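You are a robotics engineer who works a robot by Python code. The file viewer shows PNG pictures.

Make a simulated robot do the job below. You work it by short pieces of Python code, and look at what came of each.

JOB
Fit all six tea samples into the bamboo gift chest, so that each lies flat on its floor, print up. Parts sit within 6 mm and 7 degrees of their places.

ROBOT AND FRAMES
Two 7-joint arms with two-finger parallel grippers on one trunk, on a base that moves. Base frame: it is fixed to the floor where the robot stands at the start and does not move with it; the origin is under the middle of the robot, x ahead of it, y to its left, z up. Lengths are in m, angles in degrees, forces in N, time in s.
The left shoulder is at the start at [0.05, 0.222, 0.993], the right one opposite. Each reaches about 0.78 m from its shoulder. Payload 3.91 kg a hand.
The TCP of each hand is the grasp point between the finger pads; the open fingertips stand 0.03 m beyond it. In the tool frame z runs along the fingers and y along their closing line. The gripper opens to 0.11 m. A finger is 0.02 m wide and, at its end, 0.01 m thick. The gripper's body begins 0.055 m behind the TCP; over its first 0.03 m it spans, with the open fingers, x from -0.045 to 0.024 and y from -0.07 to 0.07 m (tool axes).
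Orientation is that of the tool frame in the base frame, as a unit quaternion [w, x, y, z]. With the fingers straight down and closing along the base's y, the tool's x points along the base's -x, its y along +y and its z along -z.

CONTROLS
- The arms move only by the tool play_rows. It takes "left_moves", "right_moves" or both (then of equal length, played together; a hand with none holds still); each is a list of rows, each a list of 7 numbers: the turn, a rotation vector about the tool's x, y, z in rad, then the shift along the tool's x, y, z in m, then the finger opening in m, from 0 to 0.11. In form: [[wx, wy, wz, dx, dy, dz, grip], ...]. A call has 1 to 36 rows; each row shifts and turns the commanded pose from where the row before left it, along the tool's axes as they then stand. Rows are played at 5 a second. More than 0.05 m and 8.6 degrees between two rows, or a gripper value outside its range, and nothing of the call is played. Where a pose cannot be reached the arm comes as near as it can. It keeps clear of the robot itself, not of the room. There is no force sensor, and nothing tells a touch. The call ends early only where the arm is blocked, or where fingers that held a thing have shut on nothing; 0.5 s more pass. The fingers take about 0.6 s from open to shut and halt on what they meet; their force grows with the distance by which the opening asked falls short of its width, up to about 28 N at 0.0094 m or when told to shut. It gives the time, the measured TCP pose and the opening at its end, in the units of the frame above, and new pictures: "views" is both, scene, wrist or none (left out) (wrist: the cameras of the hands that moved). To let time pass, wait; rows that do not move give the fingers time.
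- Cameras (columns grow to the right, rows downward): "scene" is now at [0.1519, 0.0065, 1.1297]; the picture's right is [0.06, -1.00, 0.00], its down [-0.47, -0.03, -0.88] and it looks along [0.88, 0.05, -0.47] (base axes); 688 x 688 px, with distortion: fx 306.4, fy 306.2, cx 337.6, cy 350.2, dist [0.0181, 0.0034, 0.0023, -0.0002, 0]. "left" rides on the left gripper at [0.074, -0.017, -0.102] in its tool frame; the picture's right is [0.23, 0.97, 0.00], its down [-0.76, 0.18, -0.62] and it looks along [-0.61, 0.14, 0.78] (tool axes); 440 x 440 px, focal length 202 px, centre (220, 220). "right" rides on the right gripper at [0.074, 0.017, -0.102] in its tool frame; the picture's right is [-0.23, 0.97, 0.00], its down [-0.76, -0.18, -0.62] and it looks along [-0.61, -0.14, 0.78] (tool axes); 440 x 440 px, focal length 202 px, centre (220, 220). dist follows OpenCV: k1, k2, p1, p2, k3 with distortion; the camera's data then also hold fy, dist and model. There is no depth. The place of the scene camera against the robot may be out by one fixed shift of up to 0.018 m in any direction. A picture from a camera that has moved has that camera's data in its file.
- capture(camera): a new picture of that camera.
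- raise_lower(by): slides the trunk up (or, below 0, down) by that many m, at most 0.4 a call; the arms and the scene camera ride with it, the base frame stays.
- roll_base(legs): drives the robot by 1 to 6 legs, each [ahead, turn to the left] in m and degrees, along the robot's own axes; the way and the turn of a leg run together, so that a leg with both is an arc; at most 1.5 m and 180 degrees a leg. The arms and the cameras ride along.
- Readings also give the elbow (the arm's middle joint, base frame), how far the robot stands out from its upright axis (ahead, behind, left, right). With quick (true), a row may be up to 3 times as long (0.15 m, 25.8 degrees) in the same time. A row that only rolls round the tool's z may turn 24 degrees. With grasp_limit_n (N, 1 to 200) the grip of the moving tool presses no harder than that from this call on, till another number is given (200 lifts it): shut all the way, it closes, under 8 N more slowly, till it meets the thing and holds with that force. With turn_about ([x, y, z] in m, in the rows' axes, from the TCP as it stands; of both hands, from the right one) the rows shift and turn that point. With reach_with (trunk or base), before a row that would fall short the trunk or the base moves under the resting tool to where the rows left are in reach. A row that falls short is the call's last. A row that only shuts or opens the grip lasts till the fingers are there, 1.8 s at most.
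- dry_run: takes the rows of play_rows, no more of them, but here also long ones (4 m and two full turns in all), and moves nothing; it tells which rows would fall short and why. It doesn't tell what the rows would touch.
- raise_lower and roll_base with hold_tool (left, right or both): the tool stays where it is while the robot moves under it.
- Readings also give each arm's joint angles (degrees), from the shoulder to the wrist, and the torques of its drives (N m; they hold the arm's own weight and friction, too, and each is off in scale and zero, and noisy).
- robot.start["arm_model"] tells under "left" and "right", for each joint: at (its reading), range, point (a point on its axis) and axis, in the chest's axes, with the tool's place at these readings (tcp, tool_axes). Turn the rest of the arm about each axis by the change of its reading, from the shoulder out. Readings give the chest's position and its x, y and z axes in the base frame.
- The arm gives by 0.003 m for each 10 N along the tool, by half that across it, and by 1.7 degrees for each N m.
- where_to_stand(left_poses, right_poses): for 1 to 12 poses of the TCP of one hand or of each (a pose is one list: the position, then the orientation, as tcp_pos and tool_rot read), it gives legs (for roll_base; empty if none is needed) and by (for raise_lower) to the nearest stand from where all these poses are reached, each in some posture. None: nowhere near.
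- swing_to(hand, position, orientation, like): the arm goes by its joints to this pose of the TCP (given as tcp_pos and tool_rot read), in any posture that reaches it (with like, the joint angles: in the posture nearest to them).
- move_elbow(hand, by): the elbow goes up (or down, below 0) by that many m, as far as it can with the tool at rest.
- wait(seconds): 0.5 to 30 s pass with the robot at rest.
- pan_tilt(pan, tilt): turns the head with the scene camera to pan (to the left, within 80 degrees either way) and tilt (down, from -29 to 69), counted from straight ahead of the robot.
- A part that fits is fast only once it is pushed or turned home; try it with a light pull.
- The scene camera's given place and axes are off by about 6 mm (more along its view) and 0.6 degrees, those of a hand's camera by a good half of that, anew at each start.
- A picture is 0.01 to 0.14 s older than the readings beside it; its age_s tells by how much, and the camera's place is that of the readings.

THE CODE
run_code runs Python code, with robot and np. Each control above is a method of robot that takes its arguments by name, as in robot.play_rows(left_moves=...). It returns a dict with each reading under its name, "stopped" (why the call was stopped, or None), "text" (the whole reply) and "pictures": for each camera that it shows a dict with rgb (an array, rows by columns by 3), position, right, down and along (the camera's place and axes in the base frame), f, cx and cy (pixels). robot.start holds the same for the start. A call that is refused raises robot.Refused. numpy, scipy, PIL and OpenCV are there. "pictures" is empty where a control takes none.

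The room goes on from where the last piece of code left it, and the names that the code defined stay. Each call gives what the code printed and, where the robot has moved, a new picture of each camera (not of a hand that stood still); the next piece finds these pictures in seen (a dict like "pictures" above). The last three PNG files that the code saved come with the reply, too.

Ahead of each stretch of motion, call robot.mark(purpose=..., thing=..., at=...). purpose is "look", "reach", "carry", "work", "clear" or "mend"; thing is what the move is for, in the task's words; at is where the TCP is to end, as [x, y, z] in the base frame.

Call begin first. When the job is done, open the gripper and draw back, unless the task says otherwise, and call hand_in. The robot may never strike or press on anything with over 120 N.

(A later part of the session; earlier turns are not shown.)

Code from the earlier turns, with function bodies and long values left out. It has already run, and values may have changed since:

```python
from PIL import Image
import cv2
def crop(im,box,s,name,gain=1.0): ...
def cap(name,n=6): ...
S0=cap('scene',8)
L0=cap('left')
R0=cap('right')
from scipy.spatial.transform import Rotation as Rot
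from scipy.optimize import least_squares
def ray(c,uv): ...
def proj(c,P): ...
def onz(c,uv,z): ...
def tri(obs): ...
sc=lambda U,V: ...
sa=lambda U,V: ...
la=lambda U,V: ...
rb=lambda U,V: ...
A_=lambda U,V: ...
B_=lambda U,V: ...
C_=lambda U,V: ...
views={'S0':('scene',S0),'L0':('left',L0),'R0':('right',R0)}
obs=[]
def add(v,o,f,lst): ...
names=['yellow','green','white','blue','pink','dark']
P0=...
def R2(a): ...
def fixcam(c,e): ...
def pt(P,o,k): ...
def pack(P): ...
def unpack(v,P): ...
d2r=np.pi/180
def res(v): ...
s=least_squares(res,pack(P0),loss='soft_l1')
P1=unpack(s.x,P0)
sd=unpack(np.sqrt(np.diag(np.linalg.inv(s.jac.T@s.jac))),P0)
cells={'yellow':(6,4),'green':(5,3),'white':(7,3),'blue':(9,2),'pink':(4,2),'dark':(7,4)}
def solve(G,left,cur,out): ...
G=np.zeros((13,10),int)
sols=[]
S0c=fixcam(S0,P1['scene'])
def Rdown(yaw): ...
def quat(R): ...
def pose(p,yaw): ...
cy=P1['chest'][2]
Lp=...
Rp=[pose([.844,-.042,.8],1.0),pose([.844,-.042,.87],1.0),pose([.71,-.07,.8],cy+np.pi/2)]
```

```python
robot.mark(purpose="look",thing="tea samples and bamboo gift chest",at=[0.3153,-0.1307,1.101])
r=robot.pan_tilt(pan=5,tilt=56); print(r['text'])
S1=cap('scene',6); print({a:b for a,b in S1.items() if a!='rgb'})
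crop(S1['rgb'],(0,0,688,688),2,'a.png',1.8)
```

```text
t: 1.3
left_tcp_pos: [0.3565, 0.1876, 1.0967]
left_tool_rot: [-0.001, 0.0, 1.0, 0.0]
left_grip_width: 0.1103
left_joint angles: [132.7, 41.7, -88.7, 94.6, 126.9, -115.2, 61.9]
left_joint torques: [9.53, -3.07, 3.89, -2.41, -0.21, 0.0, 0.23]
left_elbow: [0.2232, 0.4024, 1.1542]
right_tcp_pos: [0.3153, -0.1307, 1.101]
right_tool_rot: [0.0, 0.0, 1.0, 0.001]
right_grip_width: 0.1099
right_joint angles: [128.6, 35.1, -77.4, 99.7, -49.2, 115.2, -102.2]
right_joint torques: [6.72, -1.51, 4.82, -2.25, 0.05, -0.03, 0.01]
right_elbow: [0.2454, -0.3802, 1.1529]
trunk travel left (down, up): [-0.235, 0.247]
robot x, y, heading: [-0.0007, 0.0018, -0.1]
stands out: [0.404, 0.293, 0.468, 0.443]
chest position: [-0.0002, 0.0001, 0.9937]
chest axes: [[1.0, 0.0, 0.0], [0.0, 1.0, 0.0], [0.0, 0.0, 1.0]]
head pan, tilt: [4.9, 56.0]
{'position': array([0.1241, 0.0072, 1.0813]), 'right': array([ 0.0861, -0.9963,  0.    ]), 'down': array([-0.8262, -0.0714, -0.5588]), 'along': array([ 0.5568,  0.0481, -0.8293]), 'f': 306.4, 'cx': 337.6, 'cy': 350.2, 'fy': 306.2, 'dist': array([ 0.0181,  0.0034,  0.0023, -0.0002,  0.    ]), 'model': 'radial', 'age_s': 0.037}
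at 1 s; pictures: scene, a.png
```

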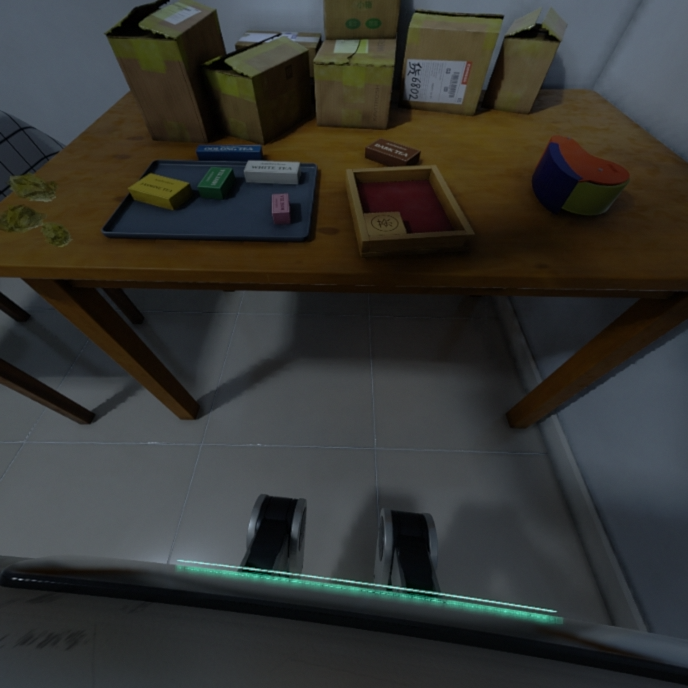

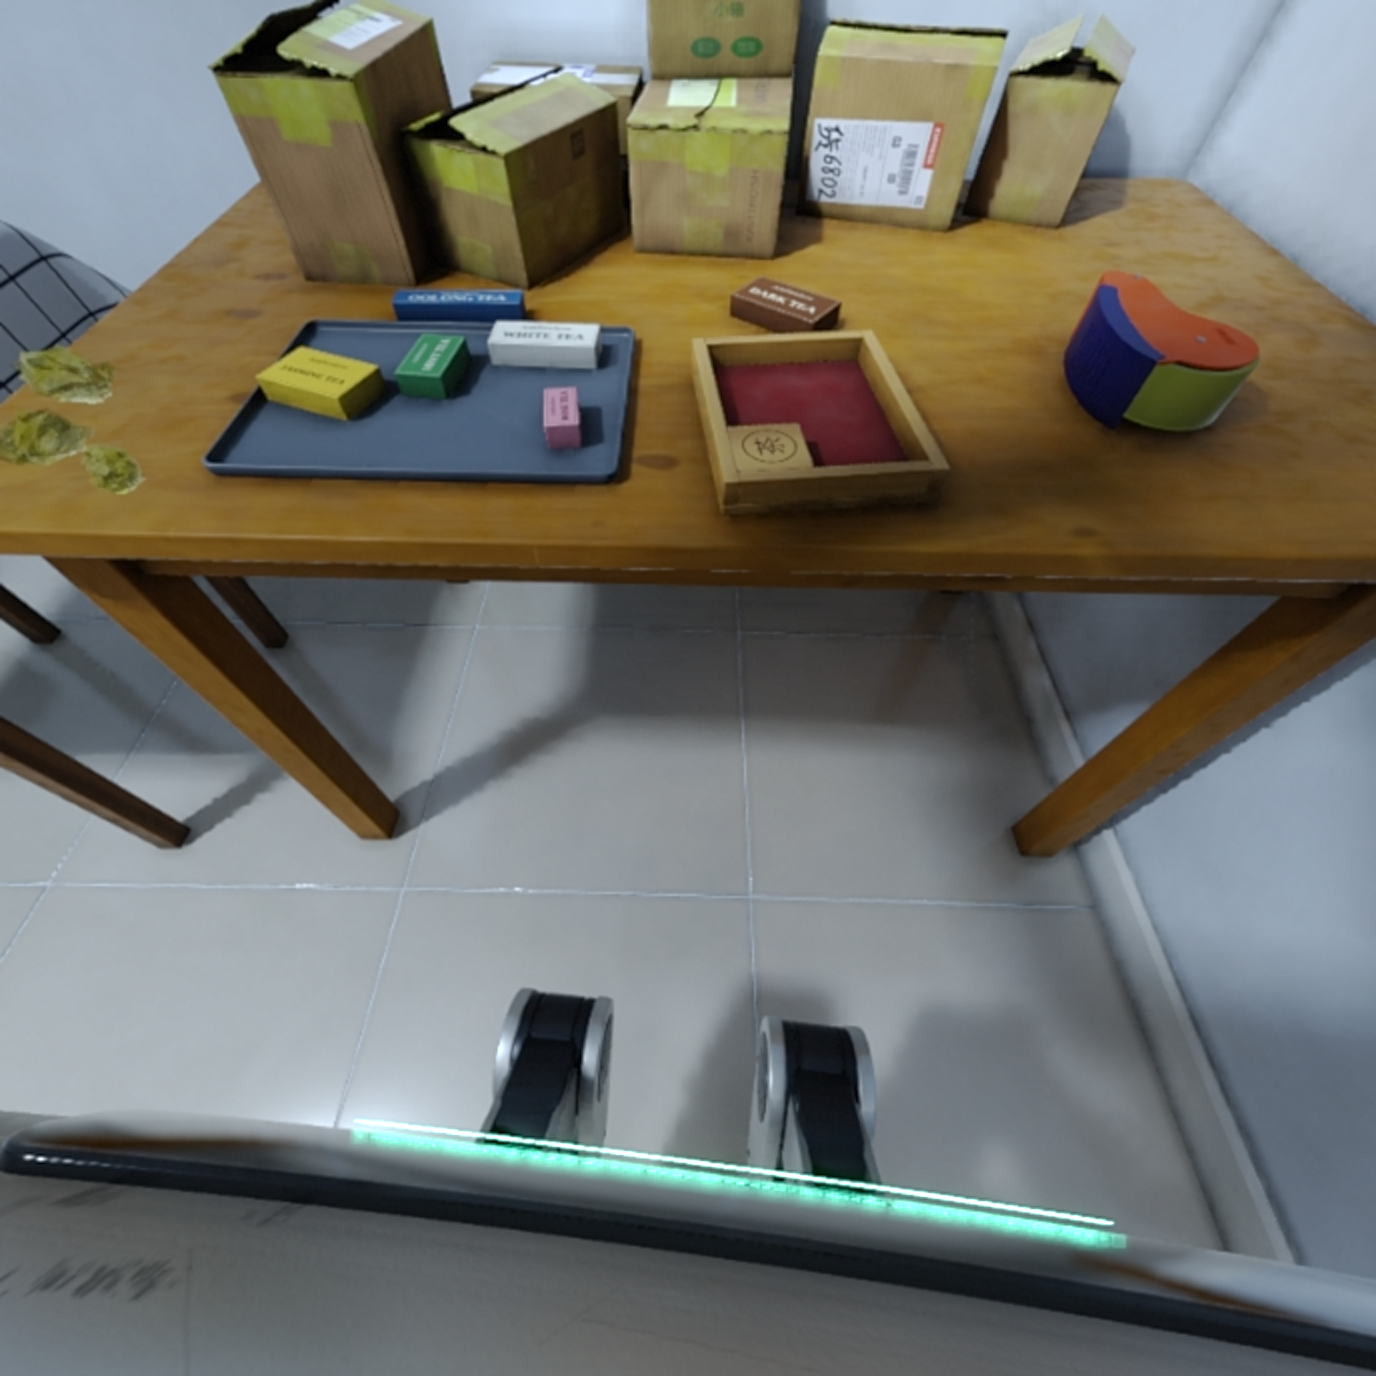

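```python
S1c=fixcam(S1,P1['scene'])
print('knee R',tri([(S1c,(408,511)),(R0,(215,43))]))
print('knee L',tri([(S1c,(281,496)),(R0,(300,18)),(L0,(208,24))]))
def height(c,uvb,uvt):
    b=onz(c,uvb,.75); zs=np.arange(.75,1.2,.001); e=[np.linalg.norm(proj(c,[b[0],b[1],z])[0]-uvt) for z in zs]; return b,zs[np.argmin(e)]
print(height(S1c,(208,142),(178,39)),height(S1c,(265,143),(252,76)),height(S1c,(318,125),(314,62)),height(S1c,(152,138),(107,34)))
AM=robot.start['arm_model']
def fk(h,q):
    m=AM[h]; R=np.eye(3); t=np.zeros(3); pts=[]
    for i in range(7):
        a=np.array(m['axis'][i]); a=a/np.linalg.norm(a); p=np.array(m['point'][i]); pts.append(R@p+t)
        Ri=Rot.from_rotvec(a*(q[i]-m['at'][i])*d2r).as_matrix()
        t=R@(p-Ri@p)+t; R=R@Ri
    return R@m['tcp']+t, R@np.array(m['tool_axes']).T, pts
def ik(h,p,yaw,base,q0=None):
    m=AM[h]; lo,hi=np.array(m['range']).T; Rb=Rot.from_euler('z',base[3]*d2r)
    pl=Rb.inv().apply(np.array(p)-base[:3]); Rl=(Rb.inv()*Rdown(yaw)).as_matrix()
    q0=np.clip(m['at'] if q0 is None else q0,lo+1,hi-1)
    def f(q):
        a,R,_=fk(h,q); mg=np.minimum(q-lo,hi-q)
        return np.r_[(a-pl)*1000,Rot.from_matrix(R@Rl.T).as_rotvec()*300,np.maximum(0,25-mg)*0.02,(q-q0)*0.002]
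    s=least_squares(f,q0,bounds=(lo,hi)); q=s.x
    return np.round(q),round(np.linalg.norm(s.fun[:6]),1),np.round(Rb.apply(fk(h,q)[2][3])+base[:3],2)
for base in ([.30,.012,.9937,4.5],[.30,0,.9937,0]):
    print(base)
    for h,n,p,y in [('left','blue',[.807,.302,.795],-83),('left','blue hi',[.807,.302,.88],-83),('left','yel',[.64,.38,.8],74),('left','yel',[.64,.38,.8],-106),('left','white',[.734,.194,.8],-87),('left','pink',[.61,.153,.8],13),('left','bluep',[.622,-.123,.81],11),('left','bluep hi',[.622,-.123,.87],11),('left','greenp',[.655,-.063,.81],-79),('left','whitep',[.675,.0,.81],11),
        ('right','dark',[.844,-.042,.795],58),('right','dark hi',[.844,-.042,.87],58),('right','darkp',[.71,-.067,.81],101)]:
        print(h,n,*ik(h,p,y*d2r,np.array(base)))
```

```text
knee R (array([ 0.1996, -0.1203,  0.4277]), [array([-1.8, -2.3]), array([-1.4, -1.2])])
knee L (array([0.2065, 0.1232, 0.407 ]), [array([ 0.4, -3.6]), array([-1.7,  1.2]), array([ 1.8, -3.2])])
(array([0.8761, 0.3807, 0.75  ]), np.float64(0.9150000000000001)) (array([0.889 , 0.2502, 0.75  ]), np.float64(0.8680000000000001)) (array([1.0016, 0.1414, 0.75  ]), np.float64(0.8660000000000001)) (array([0.8767, 0.5129, 0.75  ]), np.float64(0.9150000000000001))
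[0.3, 0.012, 0.9937, 4.5]
left blue [  98.   41. -104.   78.   98.  -82.  -51.] 0.0 [0.55 0.44 1.02]
left blue hi [ 108.   40. -105.   76.  104.  -90.  -53.] 0.0 [0.55 0.43 1.06]
left yel [ 108.   77. -111.  117.   92.  -85.  109.] 0.0 [0.39 0.53 1.01]
left yel [ 108.   77. -111.  117.   92.  -85.  -71.] 0.0 [0.39 0.53 1.01]
left white [  99.   38. -103.  101.   96.  -82.  -30.] 0.0 [0.56 0.42 1.03]
left pink [ 103.   40. -104.  129.   94.  -79.   96.] 0.0 [0.55 0.43 1.04]
left bluep [ 93. -15. -92.  84.  94. -88. 105.] 0.0 [0.62 0.17 1.01]
left bluep hi [106. -14. -91.  82. 106. -87. 103.] 0.0 [0.61 0.17 1.07]
left greenp [ 95.  -3. -93.  90.  95. -86.  10.] 0.0 [0.63 0.22 1.02]
left whitep [ 103.    7. -103.   97.  102.  -78.   94.] 0.0 [0.62 0.28 1.06]
right dark [  92.   22.  -96.   80.  -90.   85. -172.] 36.1 [ 0.66 -0.28  1.  ]
right dark hi [  94.   22.  -84.   79.  -90.   97. -172.] 38.9 [ 0.66 -0.28  1.02]
right darkp [ 127.   20. -134.  127.  -90.   49. -172.] 92.6 [ 0.61 -0.27  1.15]
[0.3, 0, 0.9937, 0]
left blue [  99.   50. -106.   83.   97.  -82.  -51.] 0.0 [0.55 0.44 1.02]
left blue hi [ 111.   48. -108.   81.  104.  -90.  -52.] 0.0 [0.55 0.43 1.06]
left yel [ 110.   87. -111.  119.   90.  -88.  107.] 0.0 [0.39 0.52 1.  ]
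left yel [ 110.   87. -111.  119.   90.  -88.  -73.] 0.0 [0.39 0.52 1.  ]
left white [ 101.   47. -104.  106.   95.  -82.  -29.] 0.0 [0.57 0.43 1.03]
left pink [ 103.   49. -105.  133.   93.  -80.   96.] 0.0 [0.56 0.43 1.04]
left bluep [ 94.  -7. -93.  91.  94. -87. 109.] 0.0 [0.64 0.16 1.01]
left bluep hi [106.  -7. -92.  89. 106. -86. 107.] 0.0 [0.63 0.17 1.07]
left greenp [100.   4. -99.  97.  99. -81.  13.] 0.0 [0.64 0.22 1.04]
left whitep [ 103.   15. -103.  104.  101.  -78.   97.] 0.0 [0.64 0.28 1.06]
right dark [  93.   14.  -96.   75.  -90.   84. -172.] 44.9 [ 0.64 -0.27  1.  ]
right dark hi [  95.   14.  -86.   74.  -90.   95. -172.] 48.2 [ 0.64 -0.27  1.02]
right darkp [ 123.   15. -128.  123.  -90.   52. -172.] 99.1 [ 0.6  -0.29  1.14]
at 1 s; pictures: none, as the robot has not moved
```

```python
for base in ([.27,0,.9937,0],[.27,0.005,.9937,2]):
    print(base)
    for h,n,p,y in [('left','blue',[.807,.302,.795],-83),('left','blue hi',[.807,.302,.88],-83),('left','yel',[.64,.38,.8],74),('left','white',[.734,.194,.8],-87),('left','pink',[.61,.153,.8],13),('left','bluep',[.622,-.123,.81],11),('left','bluep hi',[.622,-.123,.87],11),
        ('right','dark',[.844,-.042,.795],-122),('right','dark hi',[.844,-.042,.89],-122),('right','way',[.72,-.09,.97],-60),('right','darkp',[.71,-.067,.81],-79),('right','park',[.62,-.38,.98],-60)]:
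        print(h,n,*ik(h,p,y*d2r,np.array(base)))
```

```text
[0.27, 0, 0.9937, 0]
left blue [  98.   44. -105.   73.   98.  -83.  -55.] 0.0 [0.54 0.42 1.02]
left blue hi [ 109.   43. -108.   71.  104.  -90.  -57.] 0.0 [0.54 0.41 1.06]
left yel [ 109.   81. -112.  113.   92.  -86.  105.] 0.0 [0.38 0.51 1.01]
left white [ 100.   43. -104.   98.   96.  -82.  -34.] 0.0 [0.55 0.41 1.03]
left pink [ 103.   47. -106.  127.   94.  -80.   91.] 0.0 [0.53 0.43 1.04]
left bluep [ 94.  -7. -93.  85.  94. -87. 103.] 0.0 [0.61 0.17 1.01]
left bluep hi [104.  -7. -92.  84. 105. -88. 101.] 0.0 [0.6  0.17 1.07]
right dark [  96.    3. -108.   46.  -73.   82.  -16.] 0.0 [ 0.62 -0.22  1.02]
right dark hi [ 106.    1. -108.   42.  -66.   90.  -19.] 0.0 [ 0.61 -0.21  1.07]
right way [ 125.   24. -107.   87.  -59.   90.  -62.] 0.0 [ 0.55 -0.33  1.15]
right darkp [ 101.   25. -103.   97.  -81.   81.  -31.] 0.0 [ 0.59 -0.33  1.04]
right park [ 149.   74. -123.  107.  -69.  109.  -89.] 0.0 [ 0.38 -0.5   1.07]
[0.27, 0.005, 0.9937, 2]
left blue [  97.   40. -104.   71.   98.  -83.  -56.] 0.0 [0.54 0.42 1.02]
left blue hi [ 108.   39. -107.   69.  105.  -90.  -57.] 0.0 [0.54 0.41 1.06]
left yel [ 108.   77. -112.  112.   93.  -85.  106.] 0.0 [0.39 0.52 1.01]
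left white [  99.   39. -103.   96.   96.  -82.  -34.] 0.0 [0.55 0.41 1.03]
left pink [ 103.   43. -105.  125.   94.  -80.   91.] 0.0 [0.53 0.43 1.04]
left bluep [ 93. -11. -92.  82.  94. -88. 101.] 0.0 [0.6  0.16 1.01]
left bluep hi [104. -11. -92.  80. 104. -88.  99.] 0.0 [0.59 0.16 1.06]
right dark [  97.    8. -108.   52.  -74.   81.  -14.] 0.0 [ 0.62 -0.23  1.02]
right dark hi [ 106.    6. -107.   48.  -68.   90.  -17.] 0.0 [ 0.62 -0.22  1.07]
right way [ 126.   28. -108.   89.  -59.   90.  -61.] 0.0 [ 0.56 -0.33  1.15]
right darkp [ 101.   28. -102.   99.  -82.   81.  -30.] 0.0 [ 0.6  -0.33  1.04]
right park [ 149.   78. -122.  107.  -71.  112.  -88.] 0.0 [ 0.39 -0.5   1.05]
at 1 s; pictures: none, as the robot has not moved
```

```python
robot.mark(purpose="reach",thing="tea samples and bamboo gift chest",at=[0.595,-0.131,1.101])
r=robot.roll_base(legs=[[0.28,0]]); print(r['text']); last=r
S2=cap('scene',6); L2=cap('left'); R2_=cap('right')
crop(S2['rgb'],(0,160,560,500),2.5,'a.png',1.8)
```

```text
t: 3.5
left_tcp_pos: [0.6368, 0.1837, 1.0965]
left_tool_rot: [0.0, 0.002, 1.0, 0.0]
left_grip_width: 0.1103
left_joint angles: [132.7, 41.6, -88.7, 94.6, 126.9, -115.2, 61.9]
left_joint torques: [9.57, -2.55, 4.03, -2.16, -0.22, 0.0, 0.22]
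left_elbow: [0.5026, 0.402, 1.1514]
right_tcp_pos: [0.5914, -0.1348, 1.0996]
right_tool_rot: [0.0, 0.004, 1.0, 0.001]
right_grip_width: 0.1099
right_joint angles: [128.6, 35.1, -77.4, 99.7, -49.2, 115.2, -102.2]
right_joint torques: [6.73, -1.14, 4.56, -2.19, 0.03, -0.01, -0.01]
right_elbow: [0.5217, -0.3792, 1.1559]
trunk travel left (down, up): [-0.235, 0.247]
robot x, y, heading: [0.2757, 0.0006, -0.4]
stands out: [0.404, 0.293, 0.468, 0.443]
chest position: [0.2769, -0.0004, 0.9928]
chest axes: [[1.0, -0.0062, -0.0001], [0.0062, 1.0, 0.0], [0.0001, 0.0, 1.0]]
head pan, tilt: [4.9, 56.0]
at 3 s; pictures: scene, right, left, a.png
```

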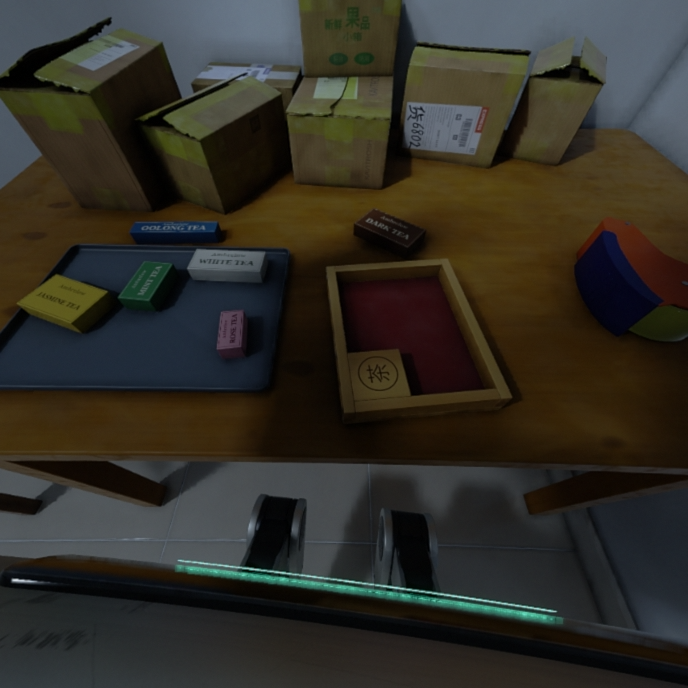

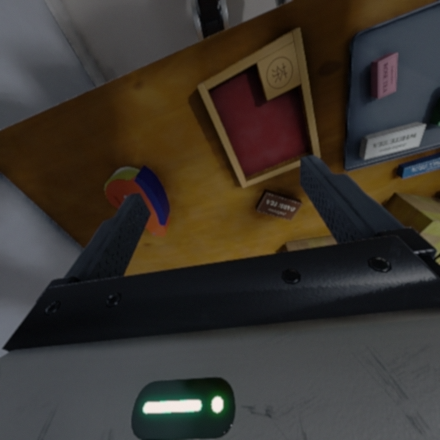

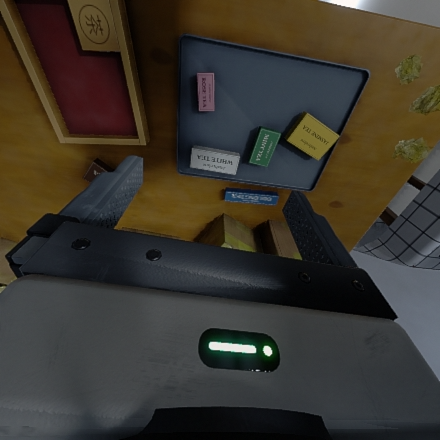

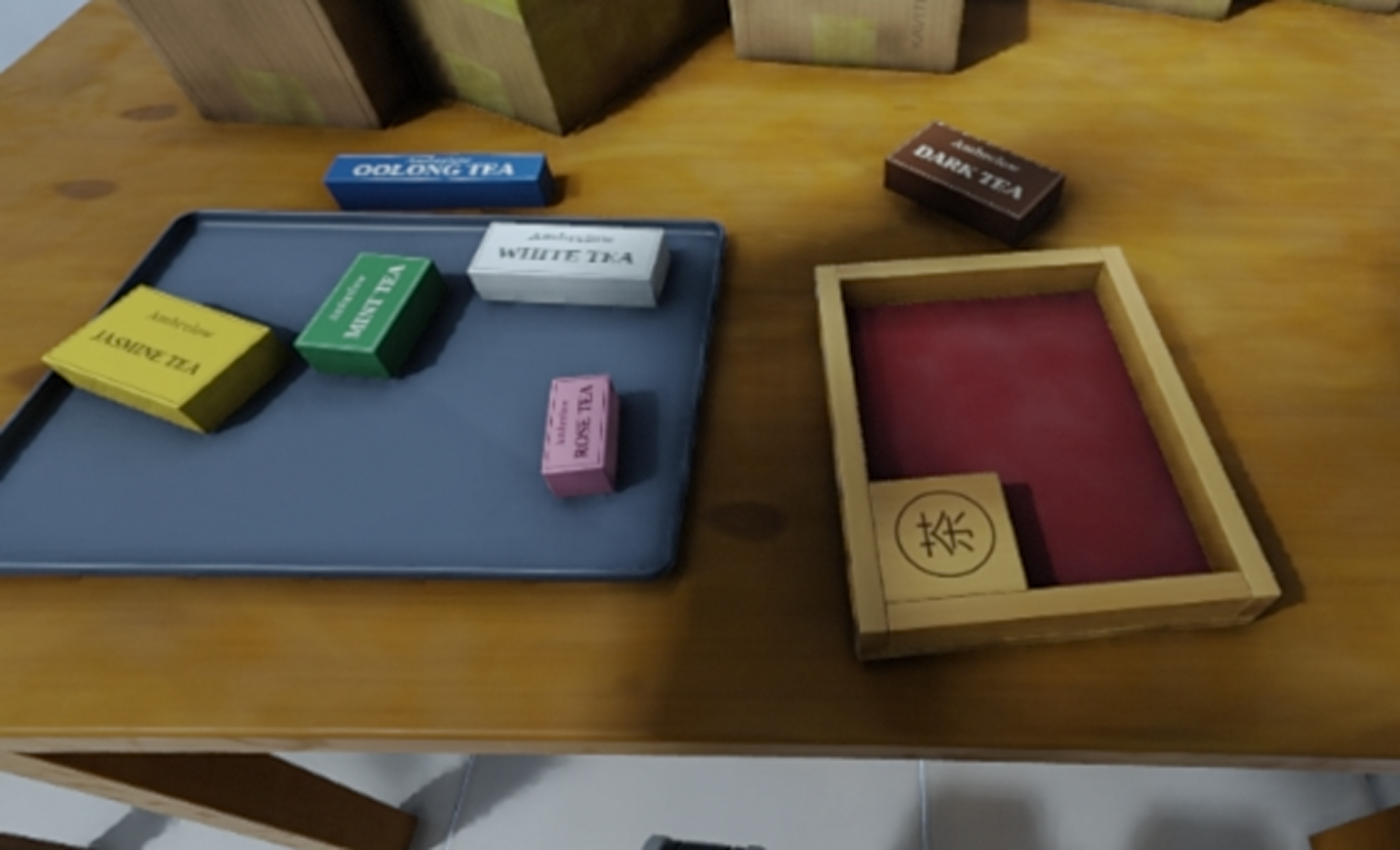

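```python
from scipy.ndimage import map_coordinates, gaussian_filter1d
views.update({'S2':('scene',S2),'L2':('left',L2),'R2':('right',R2_)})
D_=lambda U,V:np.array([U/2.5,160+V/2.5]); I_=lambda U,V:np.array([U,V],float)
add('S2','chest',D_,[('oFL',815,266),('oFR',1118,247),('oNR',1281,593),('oNL',860,636),('iFL',836,281),('iFR',1104,262),('iNR',1240,570),('bC',998,473),('bL',870,482),('bN',1028,589),('fFR',1094,290)])
K4=[(-1,-1,1),(1,-1,1),(1,1,1),(-1,1,1)]
for o,l in {'dark':[(885,160),(1018,220),(1065,174),(938,121)],'blue':[(322,181),(537,179),(546,153),(337,154)],'white':[(467,272),(652,278),(665,228),(491,223)],'green':[(376,350),(432,259),(358,253),(292,345)],'yellow':[(40,359),(178,407),(272,328),(141,285)],'pink':[(606,469),(610,374),(551,378),(541,474)]}.items():
    add('S2',o,D_,[(k,*uv) for k,uv in zip(K4,l)])
add('L2','chest',I_,[('oFL',147,144),('oFR',62,142)]); add('R2','chest',I_,[('oFR',243,187),('oNR',197,86),('oNL',300,27)])
s=least_squares(res,pack(P1),loss='soft_l1'); P1=unpack(s.x,P0)
for k in P1: print(k,P1[k])
def overlay0(c,P,box,s,name,gain=1.8):
    x0,y0,x1,y1=box
    im=cv2.resize(c['rgb'][y0:y1,x0:x1].astype(np.float32),None,fx=s,fy=s,interpolation=cv2.INTER_CUBIC)
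    im=np.ascontiguousarray((255*(np.clip(im*gain,0,255)/255)**0.8).astype(np.uint8))
    polys=[[pt(P,o,k) for k in K4] for o in names]+[[pt(P,'chest',k) for k in l] for l in (['oNL','oNR','oFR','oFL'],['bL','bC','bN','iNR','iFR','iFL'])]
    for pl in polys:
        uv=(proj(c,np.array(pl))-[x0,y0])*s-0.5
        cv2.polylines(im,[np.round(uv*16).astype(np.int32)],True,(0,255,255),1,cv2.LINE_AA,4)
    Image.fromarray(im).save(name)
overlay0(fixcam(S2,P1['scene']),P1,(0,180,540,440),2.6,'a.png')
overlay0(fixcam(L2,P1['left']),P1,(0,0,360,220),4,'b.png')
overlay0(fixcam(R2_,P1['right']),P1,(180,10,440,230),5,'c.png')
```

```text
scene [ 0.0021  0.0083 -0.0043  0.0049 -0.0045 -0.014 ]
left [-0.0015  0.0031 -0.0094 -0.0066 -0.0023 -0.0003]
right [ 0.0017  0.0022 -0.0011 -0.0041 -0.0064  0.0033]
z [0.7651 0.0025 0.0205]
yellow [ 0.6389  0.377  -1.8473  0.0874  0.0584]
green [ 0.6803  0.2881 -0.0114  0.0721  0.0433]
white [ 0.7317  0.1923 -1.5187  0.1029  0.0434]
blue [ 0.8033  0.2996 -1.4489  0.1308  0.0285]
pink [0.6094 0.1514 0.2274 0.059  0.029 ]
dark [ 0.8381 -0.0404 -2.1385  0.0985  0.0577]
chest [ 0.6361 -0.0571  0.1971  0.1931  0.1485  0.0124  0.0277  0.0073  0.059   0.0588]
at 3 s; pictures: a.png, b.png, c.png
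```

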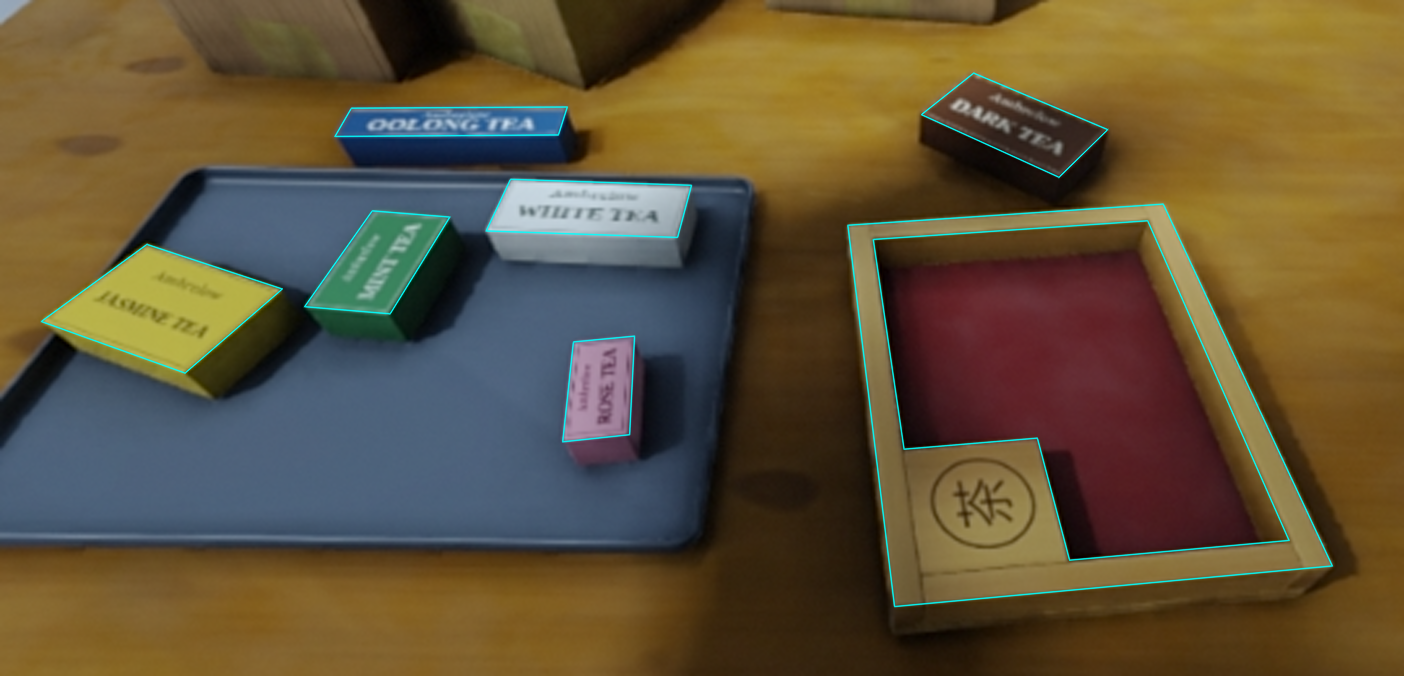

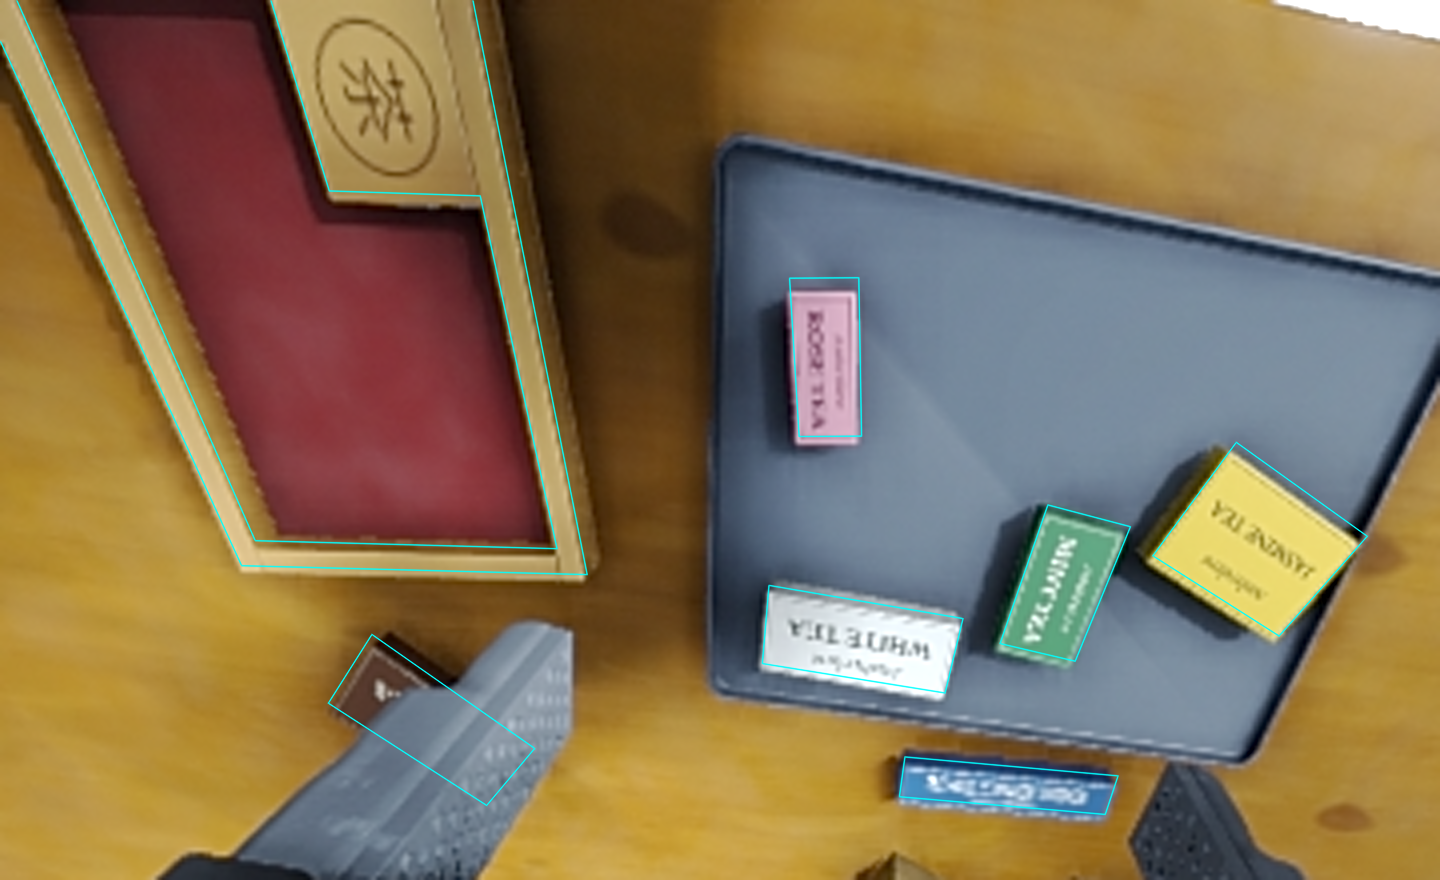

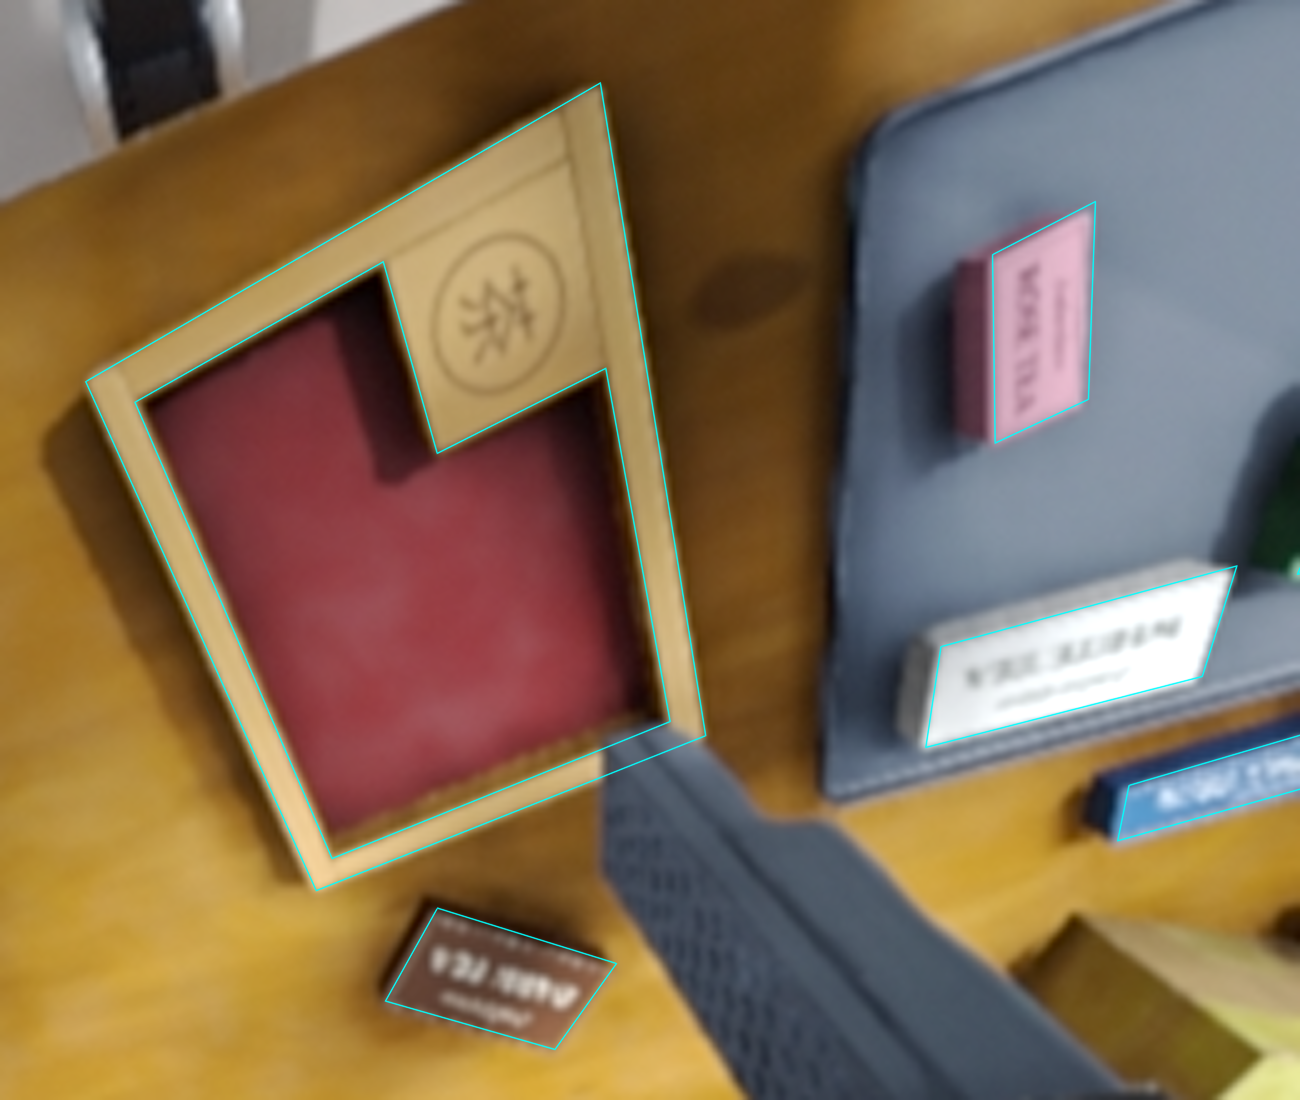

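```python
src=r'''
def qR(q): return Rot.from_quat([q[1],q[2],q[3],q[0]])
def camM(c):
    M=np.stack([c['right'],c['down'],c['along']],1); U,_,Vt=np.linalg.svd(M); return U@Vt
BODY={'left':[(0,262),(45,212),(440,280),(440,440),(0,440)],'right':[(0,340),(50,280),(415,226),(440,250),(440,440),(0,440)]}
def finger_pts(g,sg):
    out=[]
    for z,wx,t in [(0.031,0.0105,0.011),(0.008,0.0105,0.013),(0.006,0.013,0.021),(-0.06,0.016,0.024)]:
        for x in(-wx,wx):
            for y in (g/2-0.0005,g/2+t): out.append((x,sg*y,z))
    return np.array(out)
def hullfill(m,c,W):
    W=W[(W-c['position'])@c['along']>0.01]
    if len(W)>2: cv2.fillConvexPoly(m,cv2.convexHull(np.round(np.clip(proj(c,W),-3000,3000)).astype(np.int32)),1)
def vcam(P,k):
    v=V[k]; return fixcam(v['c'],P[v['cam']]+P[v['e']])
def vtool(P,k):
    v=V[k]; c=fixcam(v['c'],P[v['e']]); t,M=MOUNT[v['cam']]
    R=camM(c)@M.T; return c['position']-R@t,R
def vmask(P,k):
    v=V[k]; c=vcam(P,k); m=np.zeros(c['rgb'].shape[:2],np.uint8)
    if v['cam']!='scene':
        cv2.fillPoly(m,[np.array(BODY[v['cam']],np.int32)],1); p,R=vtool(P,k)
        for sg in(-1,1):
            F=finger_pts(v['g'],sg)@R.T+p; hullfill(m,c,F[:8]); hullfill(m,c,F[4:])
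    else:
        for p,R,g in v.get('tools',[]):
            for sg in(-1,1): hullfill(m,c,finger_pts(g,sg)@R.T+p)
            hullfill(m,c,np.array([(x,y,z) for x in(-.05,.03) for y in(-.072,.072) for z in(-.053,-.2)])@R.T+p)
            hullfill(m,c,np.array([(x,y,z) for x in(0,.105) for y in(-.045,.045) for z in(-.085,-.17)])@R.T+p)
    for poly in v.get('polys',[]): cv2.fillPoly(m,[np.array(poly,np.int32)],1)
    return cv2.dilate(m,np.ones((9,9),np.uint8))
def Rz(a): c,s=np.cos(a),np.sin(a); return np.array([[c,-s,0],[s,c,0],[0,0,1.]])
SG=np.array([(a,b,c) for c in(-1,1) for a,b in[(-1,-1),(1,-1),(1,1),(-1,1)]],float)
BE=[(4,5,1),(5,6,1),(6,7,1),(7,4,1),(0,4,.7),(1,5,.7),(2,6,.7),(3,7,.7),(0,1,.6),(1,2,.6),(2,3,.6),(3,0,.6)]
CE=[(i,(i+1)%4,1) for i in range(4)]+[(4+i,4+(i+1)%6,1) for i in range(6)]+[(10+i,10+(i+1)%6,.4) for i in range(6)]
def frame(P,ins,k=None):
    o,sup=INST[ins]; zt,tr,h=P['z']
    if sup=='hand':
        p,R=vtool(P,k); e=P[ins]
        return p+R@e[:3],R@np.diag([-1.,1,-1])@Rot.from_rotvec([e[4],e[5],0]).as_matrix()@Rz(e[3])
    x,y,a=P[ins][:3]
    if o=='chest': return np.array([x,y,zt]),Rz(a)
    if sup=='free': e=P[ins]; return np.array([x,y,e[3]]),Rot.from_rotvec([e[4],e[5],0]).as_matrix()@Rz(a)
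    return np.array([x,y,zt+h/2+{'table':0,'tray':tr,'chest':P['cdim'][4]}[sup]]),Rz(a)
def verts(P,ins,k=None):
    o=INST[ins][0]; p,R=frame(P,ins,k)
    if o=='chest':
        L,W,t,H,fl,bu,bv=P['cdim']; a,b=L/2,W/2
        inn=[(-a,-b),(a,-b),(a,b),(-a+bu,b),(-a+bu,b-bv),(-a,b-bv)]
        l=np.array([(-a-t,-b-t,H),(a+t,-b-t,H),(a+t,b+t,H),(-a-t,b+t,H)]+[(*q,H) for q in inn]+[(*q,fl) for q in inn])
    else: l=SG*np.r_[P['d_'+o],P['z'][2]]/2
    return l@R.T+p
def solids(P,ins,k):
    o=INST[ins][0]; p,R=frame(P,ins,k)
    if o=='chest':
        L,W,t,H,fl,bu,bv=P['cdim']; a,b=L/2,W/2
        B=[((-a-t,-b-t),(a+t,-b)),((-a-t,b),(a+t,b+t)),((-a-t,-b-t),(-a,b+t)),((a,-b-t),(a+t,b+t)),((-a-t,b-bv),(-a+bu,b+t))]
        return [(p,R,np.r_[lo,0],np.r_[hi,H]) for lo,hi in B]
    hs=np.r_[P['d_'+o],P['z'][2]]/2; return [(p,R,-hs,hs)]
def hidden(X,C,sol,eps=0.00005):
    h=np.zeros(len(X),bool)
    for p,R,lo,hi in sol:
        x=(X-p)@R; d=(C-p)@R-x; d[np.abs(d)<1e-9]=1e-9
        t1=(lo+eps-x)/d; t2=(hi-eps-x)/d; tn=np.minimum(t1,t2).max(1); tf=np.maximum(t1,t2).min(1)
        h|=(tn<tf)&(tf>0)&(tn<1)
    return h
def samples(P,k,step=2.0):
    v=V[k]; c=vcam(P,k); m=vmask(P,k); N=m.shape[0]; out=[]
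    sol=sum([solids(P,i,k) for i in v['ins']],[])
    for ins in v['ins']:
        X=verts(P,ins,k)
        for a,b,w in (CE if INST[ins][0]=='chest' else BE):
            tt=np.linspace(0,1,400); Y=X[a]+tt[:,None]*(X[b]-X[a]); dep=(Y-c['position'])@c['along']
            ok=dep>0.03
            if ok.sum()<3: continue
            tt=tt[ok];Y=Y[ok]; uv=proj(c,Y); s=np.r_[0,np.cumsum(np.linalg.norm(np.diff(uv,axis=0),axis=1))]
            if s[-1]<7 or s[-1]>20000: continue
            t=np.interp(np.arange(2.5,s[-1]-2.5,step),s,tt); Y=X[a]+t[:,None]*(X[b]-X[a]); uv=proj(c,Y)
            d=proj(c,Y+1e-3*(X[b]-X[a]))-uv; d/=np.linalg.norm(d,axis=1)[:,None]; n=d[:,::-1]*[1,-1]
            ok=(uv>5).all(1)&(uv<N-5).all(1); ii=np.clip(uv.astype(int),0,N-1); ok&=m[ii[:,1],ii[:,0]]==0; ok&=~hidden(Y,c['position'],sol)
            if ok.sum()>=2: out.append(dict(ins=ins,a=a,b=b,w=w,t=t[ok],uv=uv[ok],n=n[ok]))
    return out
def measure(P,k,rng):
    v=V[k]; im=v['c']['rgb'].astype(np.float32); E=samples(P,k); out=[]
    offs=np.arange(-rng-1.5,rng+1.51,0.25)
    for j,e in enumerate(E):
        if e['ins'] in v.get('skip',()): continue
        # drop points that lie close to another parallel edge
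        keep=np.ones(len(e['t']),bool); lim=np.full(len(e['t']),float(rng))
        for j2,f in enumerate(E):
            if j2==j or abs(f['n'][0]@e['n'][0])<0.9: continue
            D=np.linalg.norm(e['uv'][:,None]-f['uv'][None],axis=2).min(1)
            keep&=D>v.get('sep',2.6); lim=np.minimum(lim,np.maximum(D/2,1.0))
        idx=np.where(keep)[0]
        for g in np.array_split(idx,max(1,len(idx)//5)):
            if len(g)<2: continue
            Q=e['uv'][g][:,None]+offs[None,:,None]*e['n'][g][:,None]
            pr=np.stack([map_coordinates(im[...,ch],[Q[...,1]-.5,Q[...,0]-.5],order=1,mode='nearest').mean(0) for ch in range(3)],1)
            G=np.linalg.norm(gaussian_filter1d(pr,2.0,axis=0,order=1,mode='nearest'),axis=1)*4
            G2=np.where(np.abs(offs)<=lim[g].min(),G,0); i=int(np.argmax(G2))
            if G[i]<3 or not(G[i]>=G[i-1] and G[i]>=G[i+1]): continue
            o=offs[i]+0.25*0.5*(G[i-1]-G[i+1])/(G[i-1]-2*G[i]+G[i+1]-1e-9); mid=g[len(g)//2]
            out.append((e['ins'],e['a'],e['b'],e['t'][mid],e['uv'][mid]+o*e['n'][mid],e['n'][mid],e['w']*min(1,G[i]/10)*np.sqrt(len(g)/5)))
    M={}
    for ins in v['ins']:
        l=[o for o in out if o[0]==ins]
        if l: M[ins]=[np.array([o[i] for o in l]) for i in range(1,7)]
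    v['M']=M
def vres(P,k,raw=False):
    v=V[k]; c=vcam(P,k); r=[np.zeros(0)]
    for ins,(a,b,t,uv,n,w) in v['M'].items():
        X=verts(P,ins,k); e=((proj(c,X[a]+t[:,None]*(X[b]-X[a]))-uv)*n).sum(1)
        if not raw:
            e=e/0.3; e=np.sign(e)*np.sqrt(2*np.log1p(e*e/2))*w*v.get('w',1)*0.7
        r.append(e)
    return np.concatenate(r)
def vkeys(k):
    v=V[k]; s={v['cam'],v['e'],'z','cdim'}
    for i in v['M']: s|={i,'d_'+INST[i][0]}
    return s
def fit(P,ks,free=None,iters=4):
    P={a:np.array(b,float) for a,b in P.items()}
    keys=[a for a in P if any(a in vkeys(k) for k in ks) and (free is None or a in free)]
    ix={};n=0
    for a in keys: ix[a]=slice(n,n+len(P[a])); n+=len(P[a])
    blocks=[((lambda P,k=k:vres(P,k)),vkeys(k)) for k in ks]+EXTRA
    for it in range(iters):
        H=np.zeros((n,n));g=np.zeros(n)
        for f,kk in blocks:
            kk=[a for a in kk if a in ix]
            if not kk: continue
            r0=f(P); J=np.zeros((len(r0),n))
            for a in kk:
                for i in range(len(P[a])):
                    P[a][i]+=1e-6; J[:,ix[a].start+i]=(f(P)-r0)/1e-6; P[a][i]-=1e-6
            H+=J.T@J; g+=J.T@r0
        for a in keys:
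            mu,sg=PRI.get(a,(P[a],np.full(len(P[a]),0.05))); i=np.arange(n)[ix[a]]
            H[i,i]+=1/sg**2; g[i]+=(P[a]-mu)/sg**2
        dx=-np.linalg.solve(H,g)
        for a in keys: P[a]+=dx[ix[a]]
    sd=np.sqrt(np.diag(np.linalg.inv(H)))
    for a in keys: SD[a]=sd[ix[a]]
    return P
def addview(k,cam,c,ins,g=0.11,e=None,sp=0.0007,sr=0.1,**kw):
    e=e or 'e_'+k; V[k]=dict(cam=cam,c=c,ins=list(ins),g=g,e=e,M={},**kw)
    if e not in P: P[e]=np.zeros(6); PRI[e]=(np.zeros(6),np.r_[[sp]*3,[sr*d2r]*3])
def overlay(k,box,s,name,gain=1.6,PP=None):
    PP=PP or P; c=vcam(PP,k); x0,y0,x1,y1=box
    im=cv2.resize(c['rgb'][y0:y1,x0:x1].astype(np.float32),None,fx=s,fy=s,interpolation=cv2.INTER_CUBIC)
    im=np.ascontiguousarray((255*(np.clip(im*gain,0,255)/255)**0.8).astype(np.uint8))
    for e in samples(PP,k):
        for uv in e['uv']: cv2.circle(im,tuple(int(a) for a in np.round(((uv-[x0,y0])*s-.5)*16)),12,(0,255,255),-1,cv2.LINE_AA,4)
    for ins,m in V[k]['M'].items():
        for uv in m[3]: cv2.circle(im,tuple(int(a) for a in np.round(((uv-[x0,y0])*s-.5)*16)),24,(255,0,0),-1,cv2.LINE_AA,4)
    Image.fromarray(im).save(name)
def report(keys=None,ks=None):
    for a in (keys or P): print(a,np.round(P[a]*1000,1),'+-',np.round(SD.get(a,np.zeros(1))*1000,1))
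    for k in (V if ks is None else ks):
        r=vres(P,k,True); print(k,len(r),'med',round(float(np.median(np.abs(r))),2) if len(r) else None,end='; ')
    print()
'''
exec(src)
for h,c,rr in [('left',L0,robot.start),('left',L2,last),('right',R0,robot.start),('right',R2_,last)]:
    R=qR(rr[h+'_tool_rot']).as_matrix(); print(h,R.T@(c['position']-rr[h+'_tcp_pos']),(R.T@camM(c)).T.ravel())
print(S1['position'],S2['position'],S1['right'],S2['right'],last['left_tool_rot'])
```

```text
left [ 0.074  -0.0173 -0.1028] [ 0.2276  0.9738  0.0004 -0.7611  0.1781 -0.6237 -0.6074  0.1416  0.7817]
left [ 0.074  -0.0173 -0.1035] [ 0.2257  0.9742 -0.0007 -0.7626  0.1762 -0.6224 -0.6062  0.141   0.7827]
right [ 0.074   0.0177 -0.102 ] [-0.2285  0.9735 -0.0006 -0.7613 -0.1791 -0.6232 -0.6068 -0.1419  0.782 ]
right [ 0.0739  0.0176 -0.1019] [-0.2258  0.9742  0.002  -0.7621 -0.1754 -0.6233 -0.6068 -0.1423  0.782 ]
[0.1241 0.0072 1.0813] [0.4014 0.0057 1.0813] [ 0.0861 -0.9963  0.    ] [ 0.0799 -0.9968  0.    ] [0.0, 0.002, 1.0, 0.0]
at 3 s; pictures: none, as the robot has not moved
```

```python
def mk(sg):
    r_=np.array([sg*0.2272,0.9739,0]); a=np.array([-0.6068,sg*0.1416,0.7821]); 
    return np.array([0.074,-sg*0.0175,-0.102]),camM(dict(right=r_,down=np.cross(a,r_),along=a))
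MOUNT={'left':mk(1),'right':mk(-1)}
V={};SD={};EXTRA=[];INST={}
P={k:P1[k].copy() for k in('scene','left','right','z')}
P['left']*=0.3
PRI={'scene':(np.zeros(6),np.r_[0.009,0.009,0.011,[0.6*d2r]*3]),'left':(np.zeros(6),np.r_[0.002,0.002,0.003,[0.3*d2r]*3]),'right':(np.zeros(6),np.r_[0.002,0.002,0.003,[0.3*d2r]*3])}
P['cdim']=P1['chest'][3:].copy(); P['chest0']=P1['chest'][:3].copy(); INST['chest0']=('chest','table')
for n in names:
    P['d_'+n]=P1[n][3:].copy(); P[n+'0']=P1[n][:3].copy(); INST[n+'0']=(n,'table' if n in('blue','dark') else 'tray')
ALL0=list(INST)
addview('S0','scene',S0,ALL0,sp=0.003,sr=0.15,w=0.6); addview('S1','scene',S1,ALL0,w=0.7); addview('S2','scene',S2,ALL0)
addview('L0','left',L0,ALL0,w=.7); addview('L2','left',L2,ALL0); addview('R0','right',R0,ALL0,w=.7,sep=3.2); addview('R2','right',R2_,ALL0,sep=3.2)
import time; t0=time.time()
# coarse: each view's own offset first
sv={k:PRI[V[k]['e']] for k in V}
for k in V:
    PRI[V[k]['e']]=(np.zeros(6),np.r_[[0.01]*3,[0.5*d2r]*3])
    for rng in (4,3,2): measure(P,k,rng); P=fit(P,[k],free=[V[k]['e']],iters=3)
    PRI[V[k]['e']]=sv[k]
report([V[k]['e'] for k in V])
for k in V: measure(P,k,1.5)
P=fit(P,list(V),iters=8)
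for k in V: measure(P,k,1.5)
P=fit(P,list(V),iters=5); report(); print(time.time()-t0)
overlay('S2',(0,180,540,440),2.6,'a.png'); overlay('L2',(0,0,360,220),4,'b.png'); overlay('S1',(110,130,490,270),3.6,'c.png')
```

```text
e_S0 [ 1.2  2.   0.   3.5 -1.6  0.7] +- [2.1 1.6 1.1 2.6 3.3 1.1]
e_S1 [ 0.7 -0.6  3.   3.7 -2.3  1.1] +- [1.6 0.8 1.  1.7 2.1 1.4]
e_S2 [ 2.1  0.8  1.4  2.6 -4.5 -0. ] +- [0.4 0.4 0.2 0.9 0.8 0.3]
e_L0 [ -3.8  16.6  12.4  -3.6   1.2 -13.6] +- [3.9 4.1 3.3 7.6 7.5 3.8]
e_L2 [  3.8  14.7 -17.8  23.4 -14.6  -9.9] +- [1.2 2.3 1.5 5.5 2.5 1.6]
e_R0 [-0.2  0.8  3.4  1.5  1.5  0.9] +- [3.5 4.  3.8 7.8 6.8 5.2]
e_R2 [-3.1  0.5  2.8  3.7 10.   0. ] +- [1.  1.3 0.8 3.  2.  1.3]
S0 137 med 0.12; S1 149 med 0.16; S2 251 med 0.18; L0 29 med 0.42; L2 103 med 0.42; R0 19 med 0.18; R2 114 med 0.21; 
scene [  2.   13.7   5.5   5.4  -5.2 -15.3] +- [1.9 1.9 2.1 1.9 2.3 2.3]
left [ -0.7   3.6 -11.1   5.8  -5.4  -6.1] +- [1.6 1.7 2.1 3.1 2.7 2.6]
right [ 1.  -2.1  8.  -1.9 -3.2  0.5] +- [1.6 1.7 2.1 3.1 2.7 2.8]
z [749.6   4.5  20.3] +- [2.4 0.5 0.3]
cdim [194.5 150.4  12.3  31.3  10.6  59.4  59.6] +- [0.7 0.5 0.1 0.8 1.  0.3 0.3]
chest0 [638.  -56.8 198.4] +- [2.1 1.8 2.7]
d_yellow [88.2 58.6] +- [0.6 0.4]
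yellow0 [  641.    380.3 -1851.4] +- [2.3 2.3 6.7]
d_green [73.6 42.8] +- [0.6 0.5]
green0 [683.3 290.8 -22.5] +- [ 2.3  2.1 10.1]
d_white [103.5  44.3] +- [0.6 0.4]
white0 [  734.8   194.6 -1523.7] +- [2.3 2.  6.3]
d_blue [132.2  30. ] +- [1.1 0.5]
blue0 [  810.1   304.6 -1445.6] +- [2.6 2.3 7.2]
d_pink [58.8 28.8] +- [0.5 0.3]
pink0 [612.1 153.2 214.2] +- [ 2.1  1.8 10.5]
d_dark [100.3  56.9] +- [0.8 0.7]
dark0 [  845.2   -40.6 -2127. ] +- [ 2.7  2.  11.4]
e_S0 [-0.2  4.2 -5.7 -0.4  0.2 -0.6] +- [1.4 1.5 1.4 1.8 2.  1.5]
e_S1 [-0.2 -0.3  0.1  0.2 -0.   0.1] +- [0.6 0.6 0.6 1.3 1.3 1.3]
e_S2 [ 0.3  0.1  0.2  0.1 -0.2 -0.3] +- [0.6 0.6 0.6 1.3 1.3 1.2]
e_L0 [ 0.2  0.1  0.2 -0.3  0.7 -0.2] +- [0.7 0.7 0.7 1.5 1.5 1.5]
e_L2 [-0.2  0.3 -0.8  0.9 -1.3 -0.5] +- [0.7 0.6 0.7 1.5 1.5 1.5]
e_R0 [-0.3 -0.1  0.2  0.3 -1.2 -0.1] +- [0.7 0.6 0.7 1.5 1.5 1.7]
e_R2 [ 0.4 -0.2  0.2 -0.5  0.9  0.1] +- [0.6 0.6 0.7 1.5 1.5 1.6]
S0 137 med 0.11; S1 148 med 0.12; S2 250 med 0.1; L0 25 med 0.2; L2 111 med 0.21; R0 21 med 0.21; R2 117 med 0.17; 
3.2829933166503906
at 3 s; pictures: a.png, b.png, c.png
```

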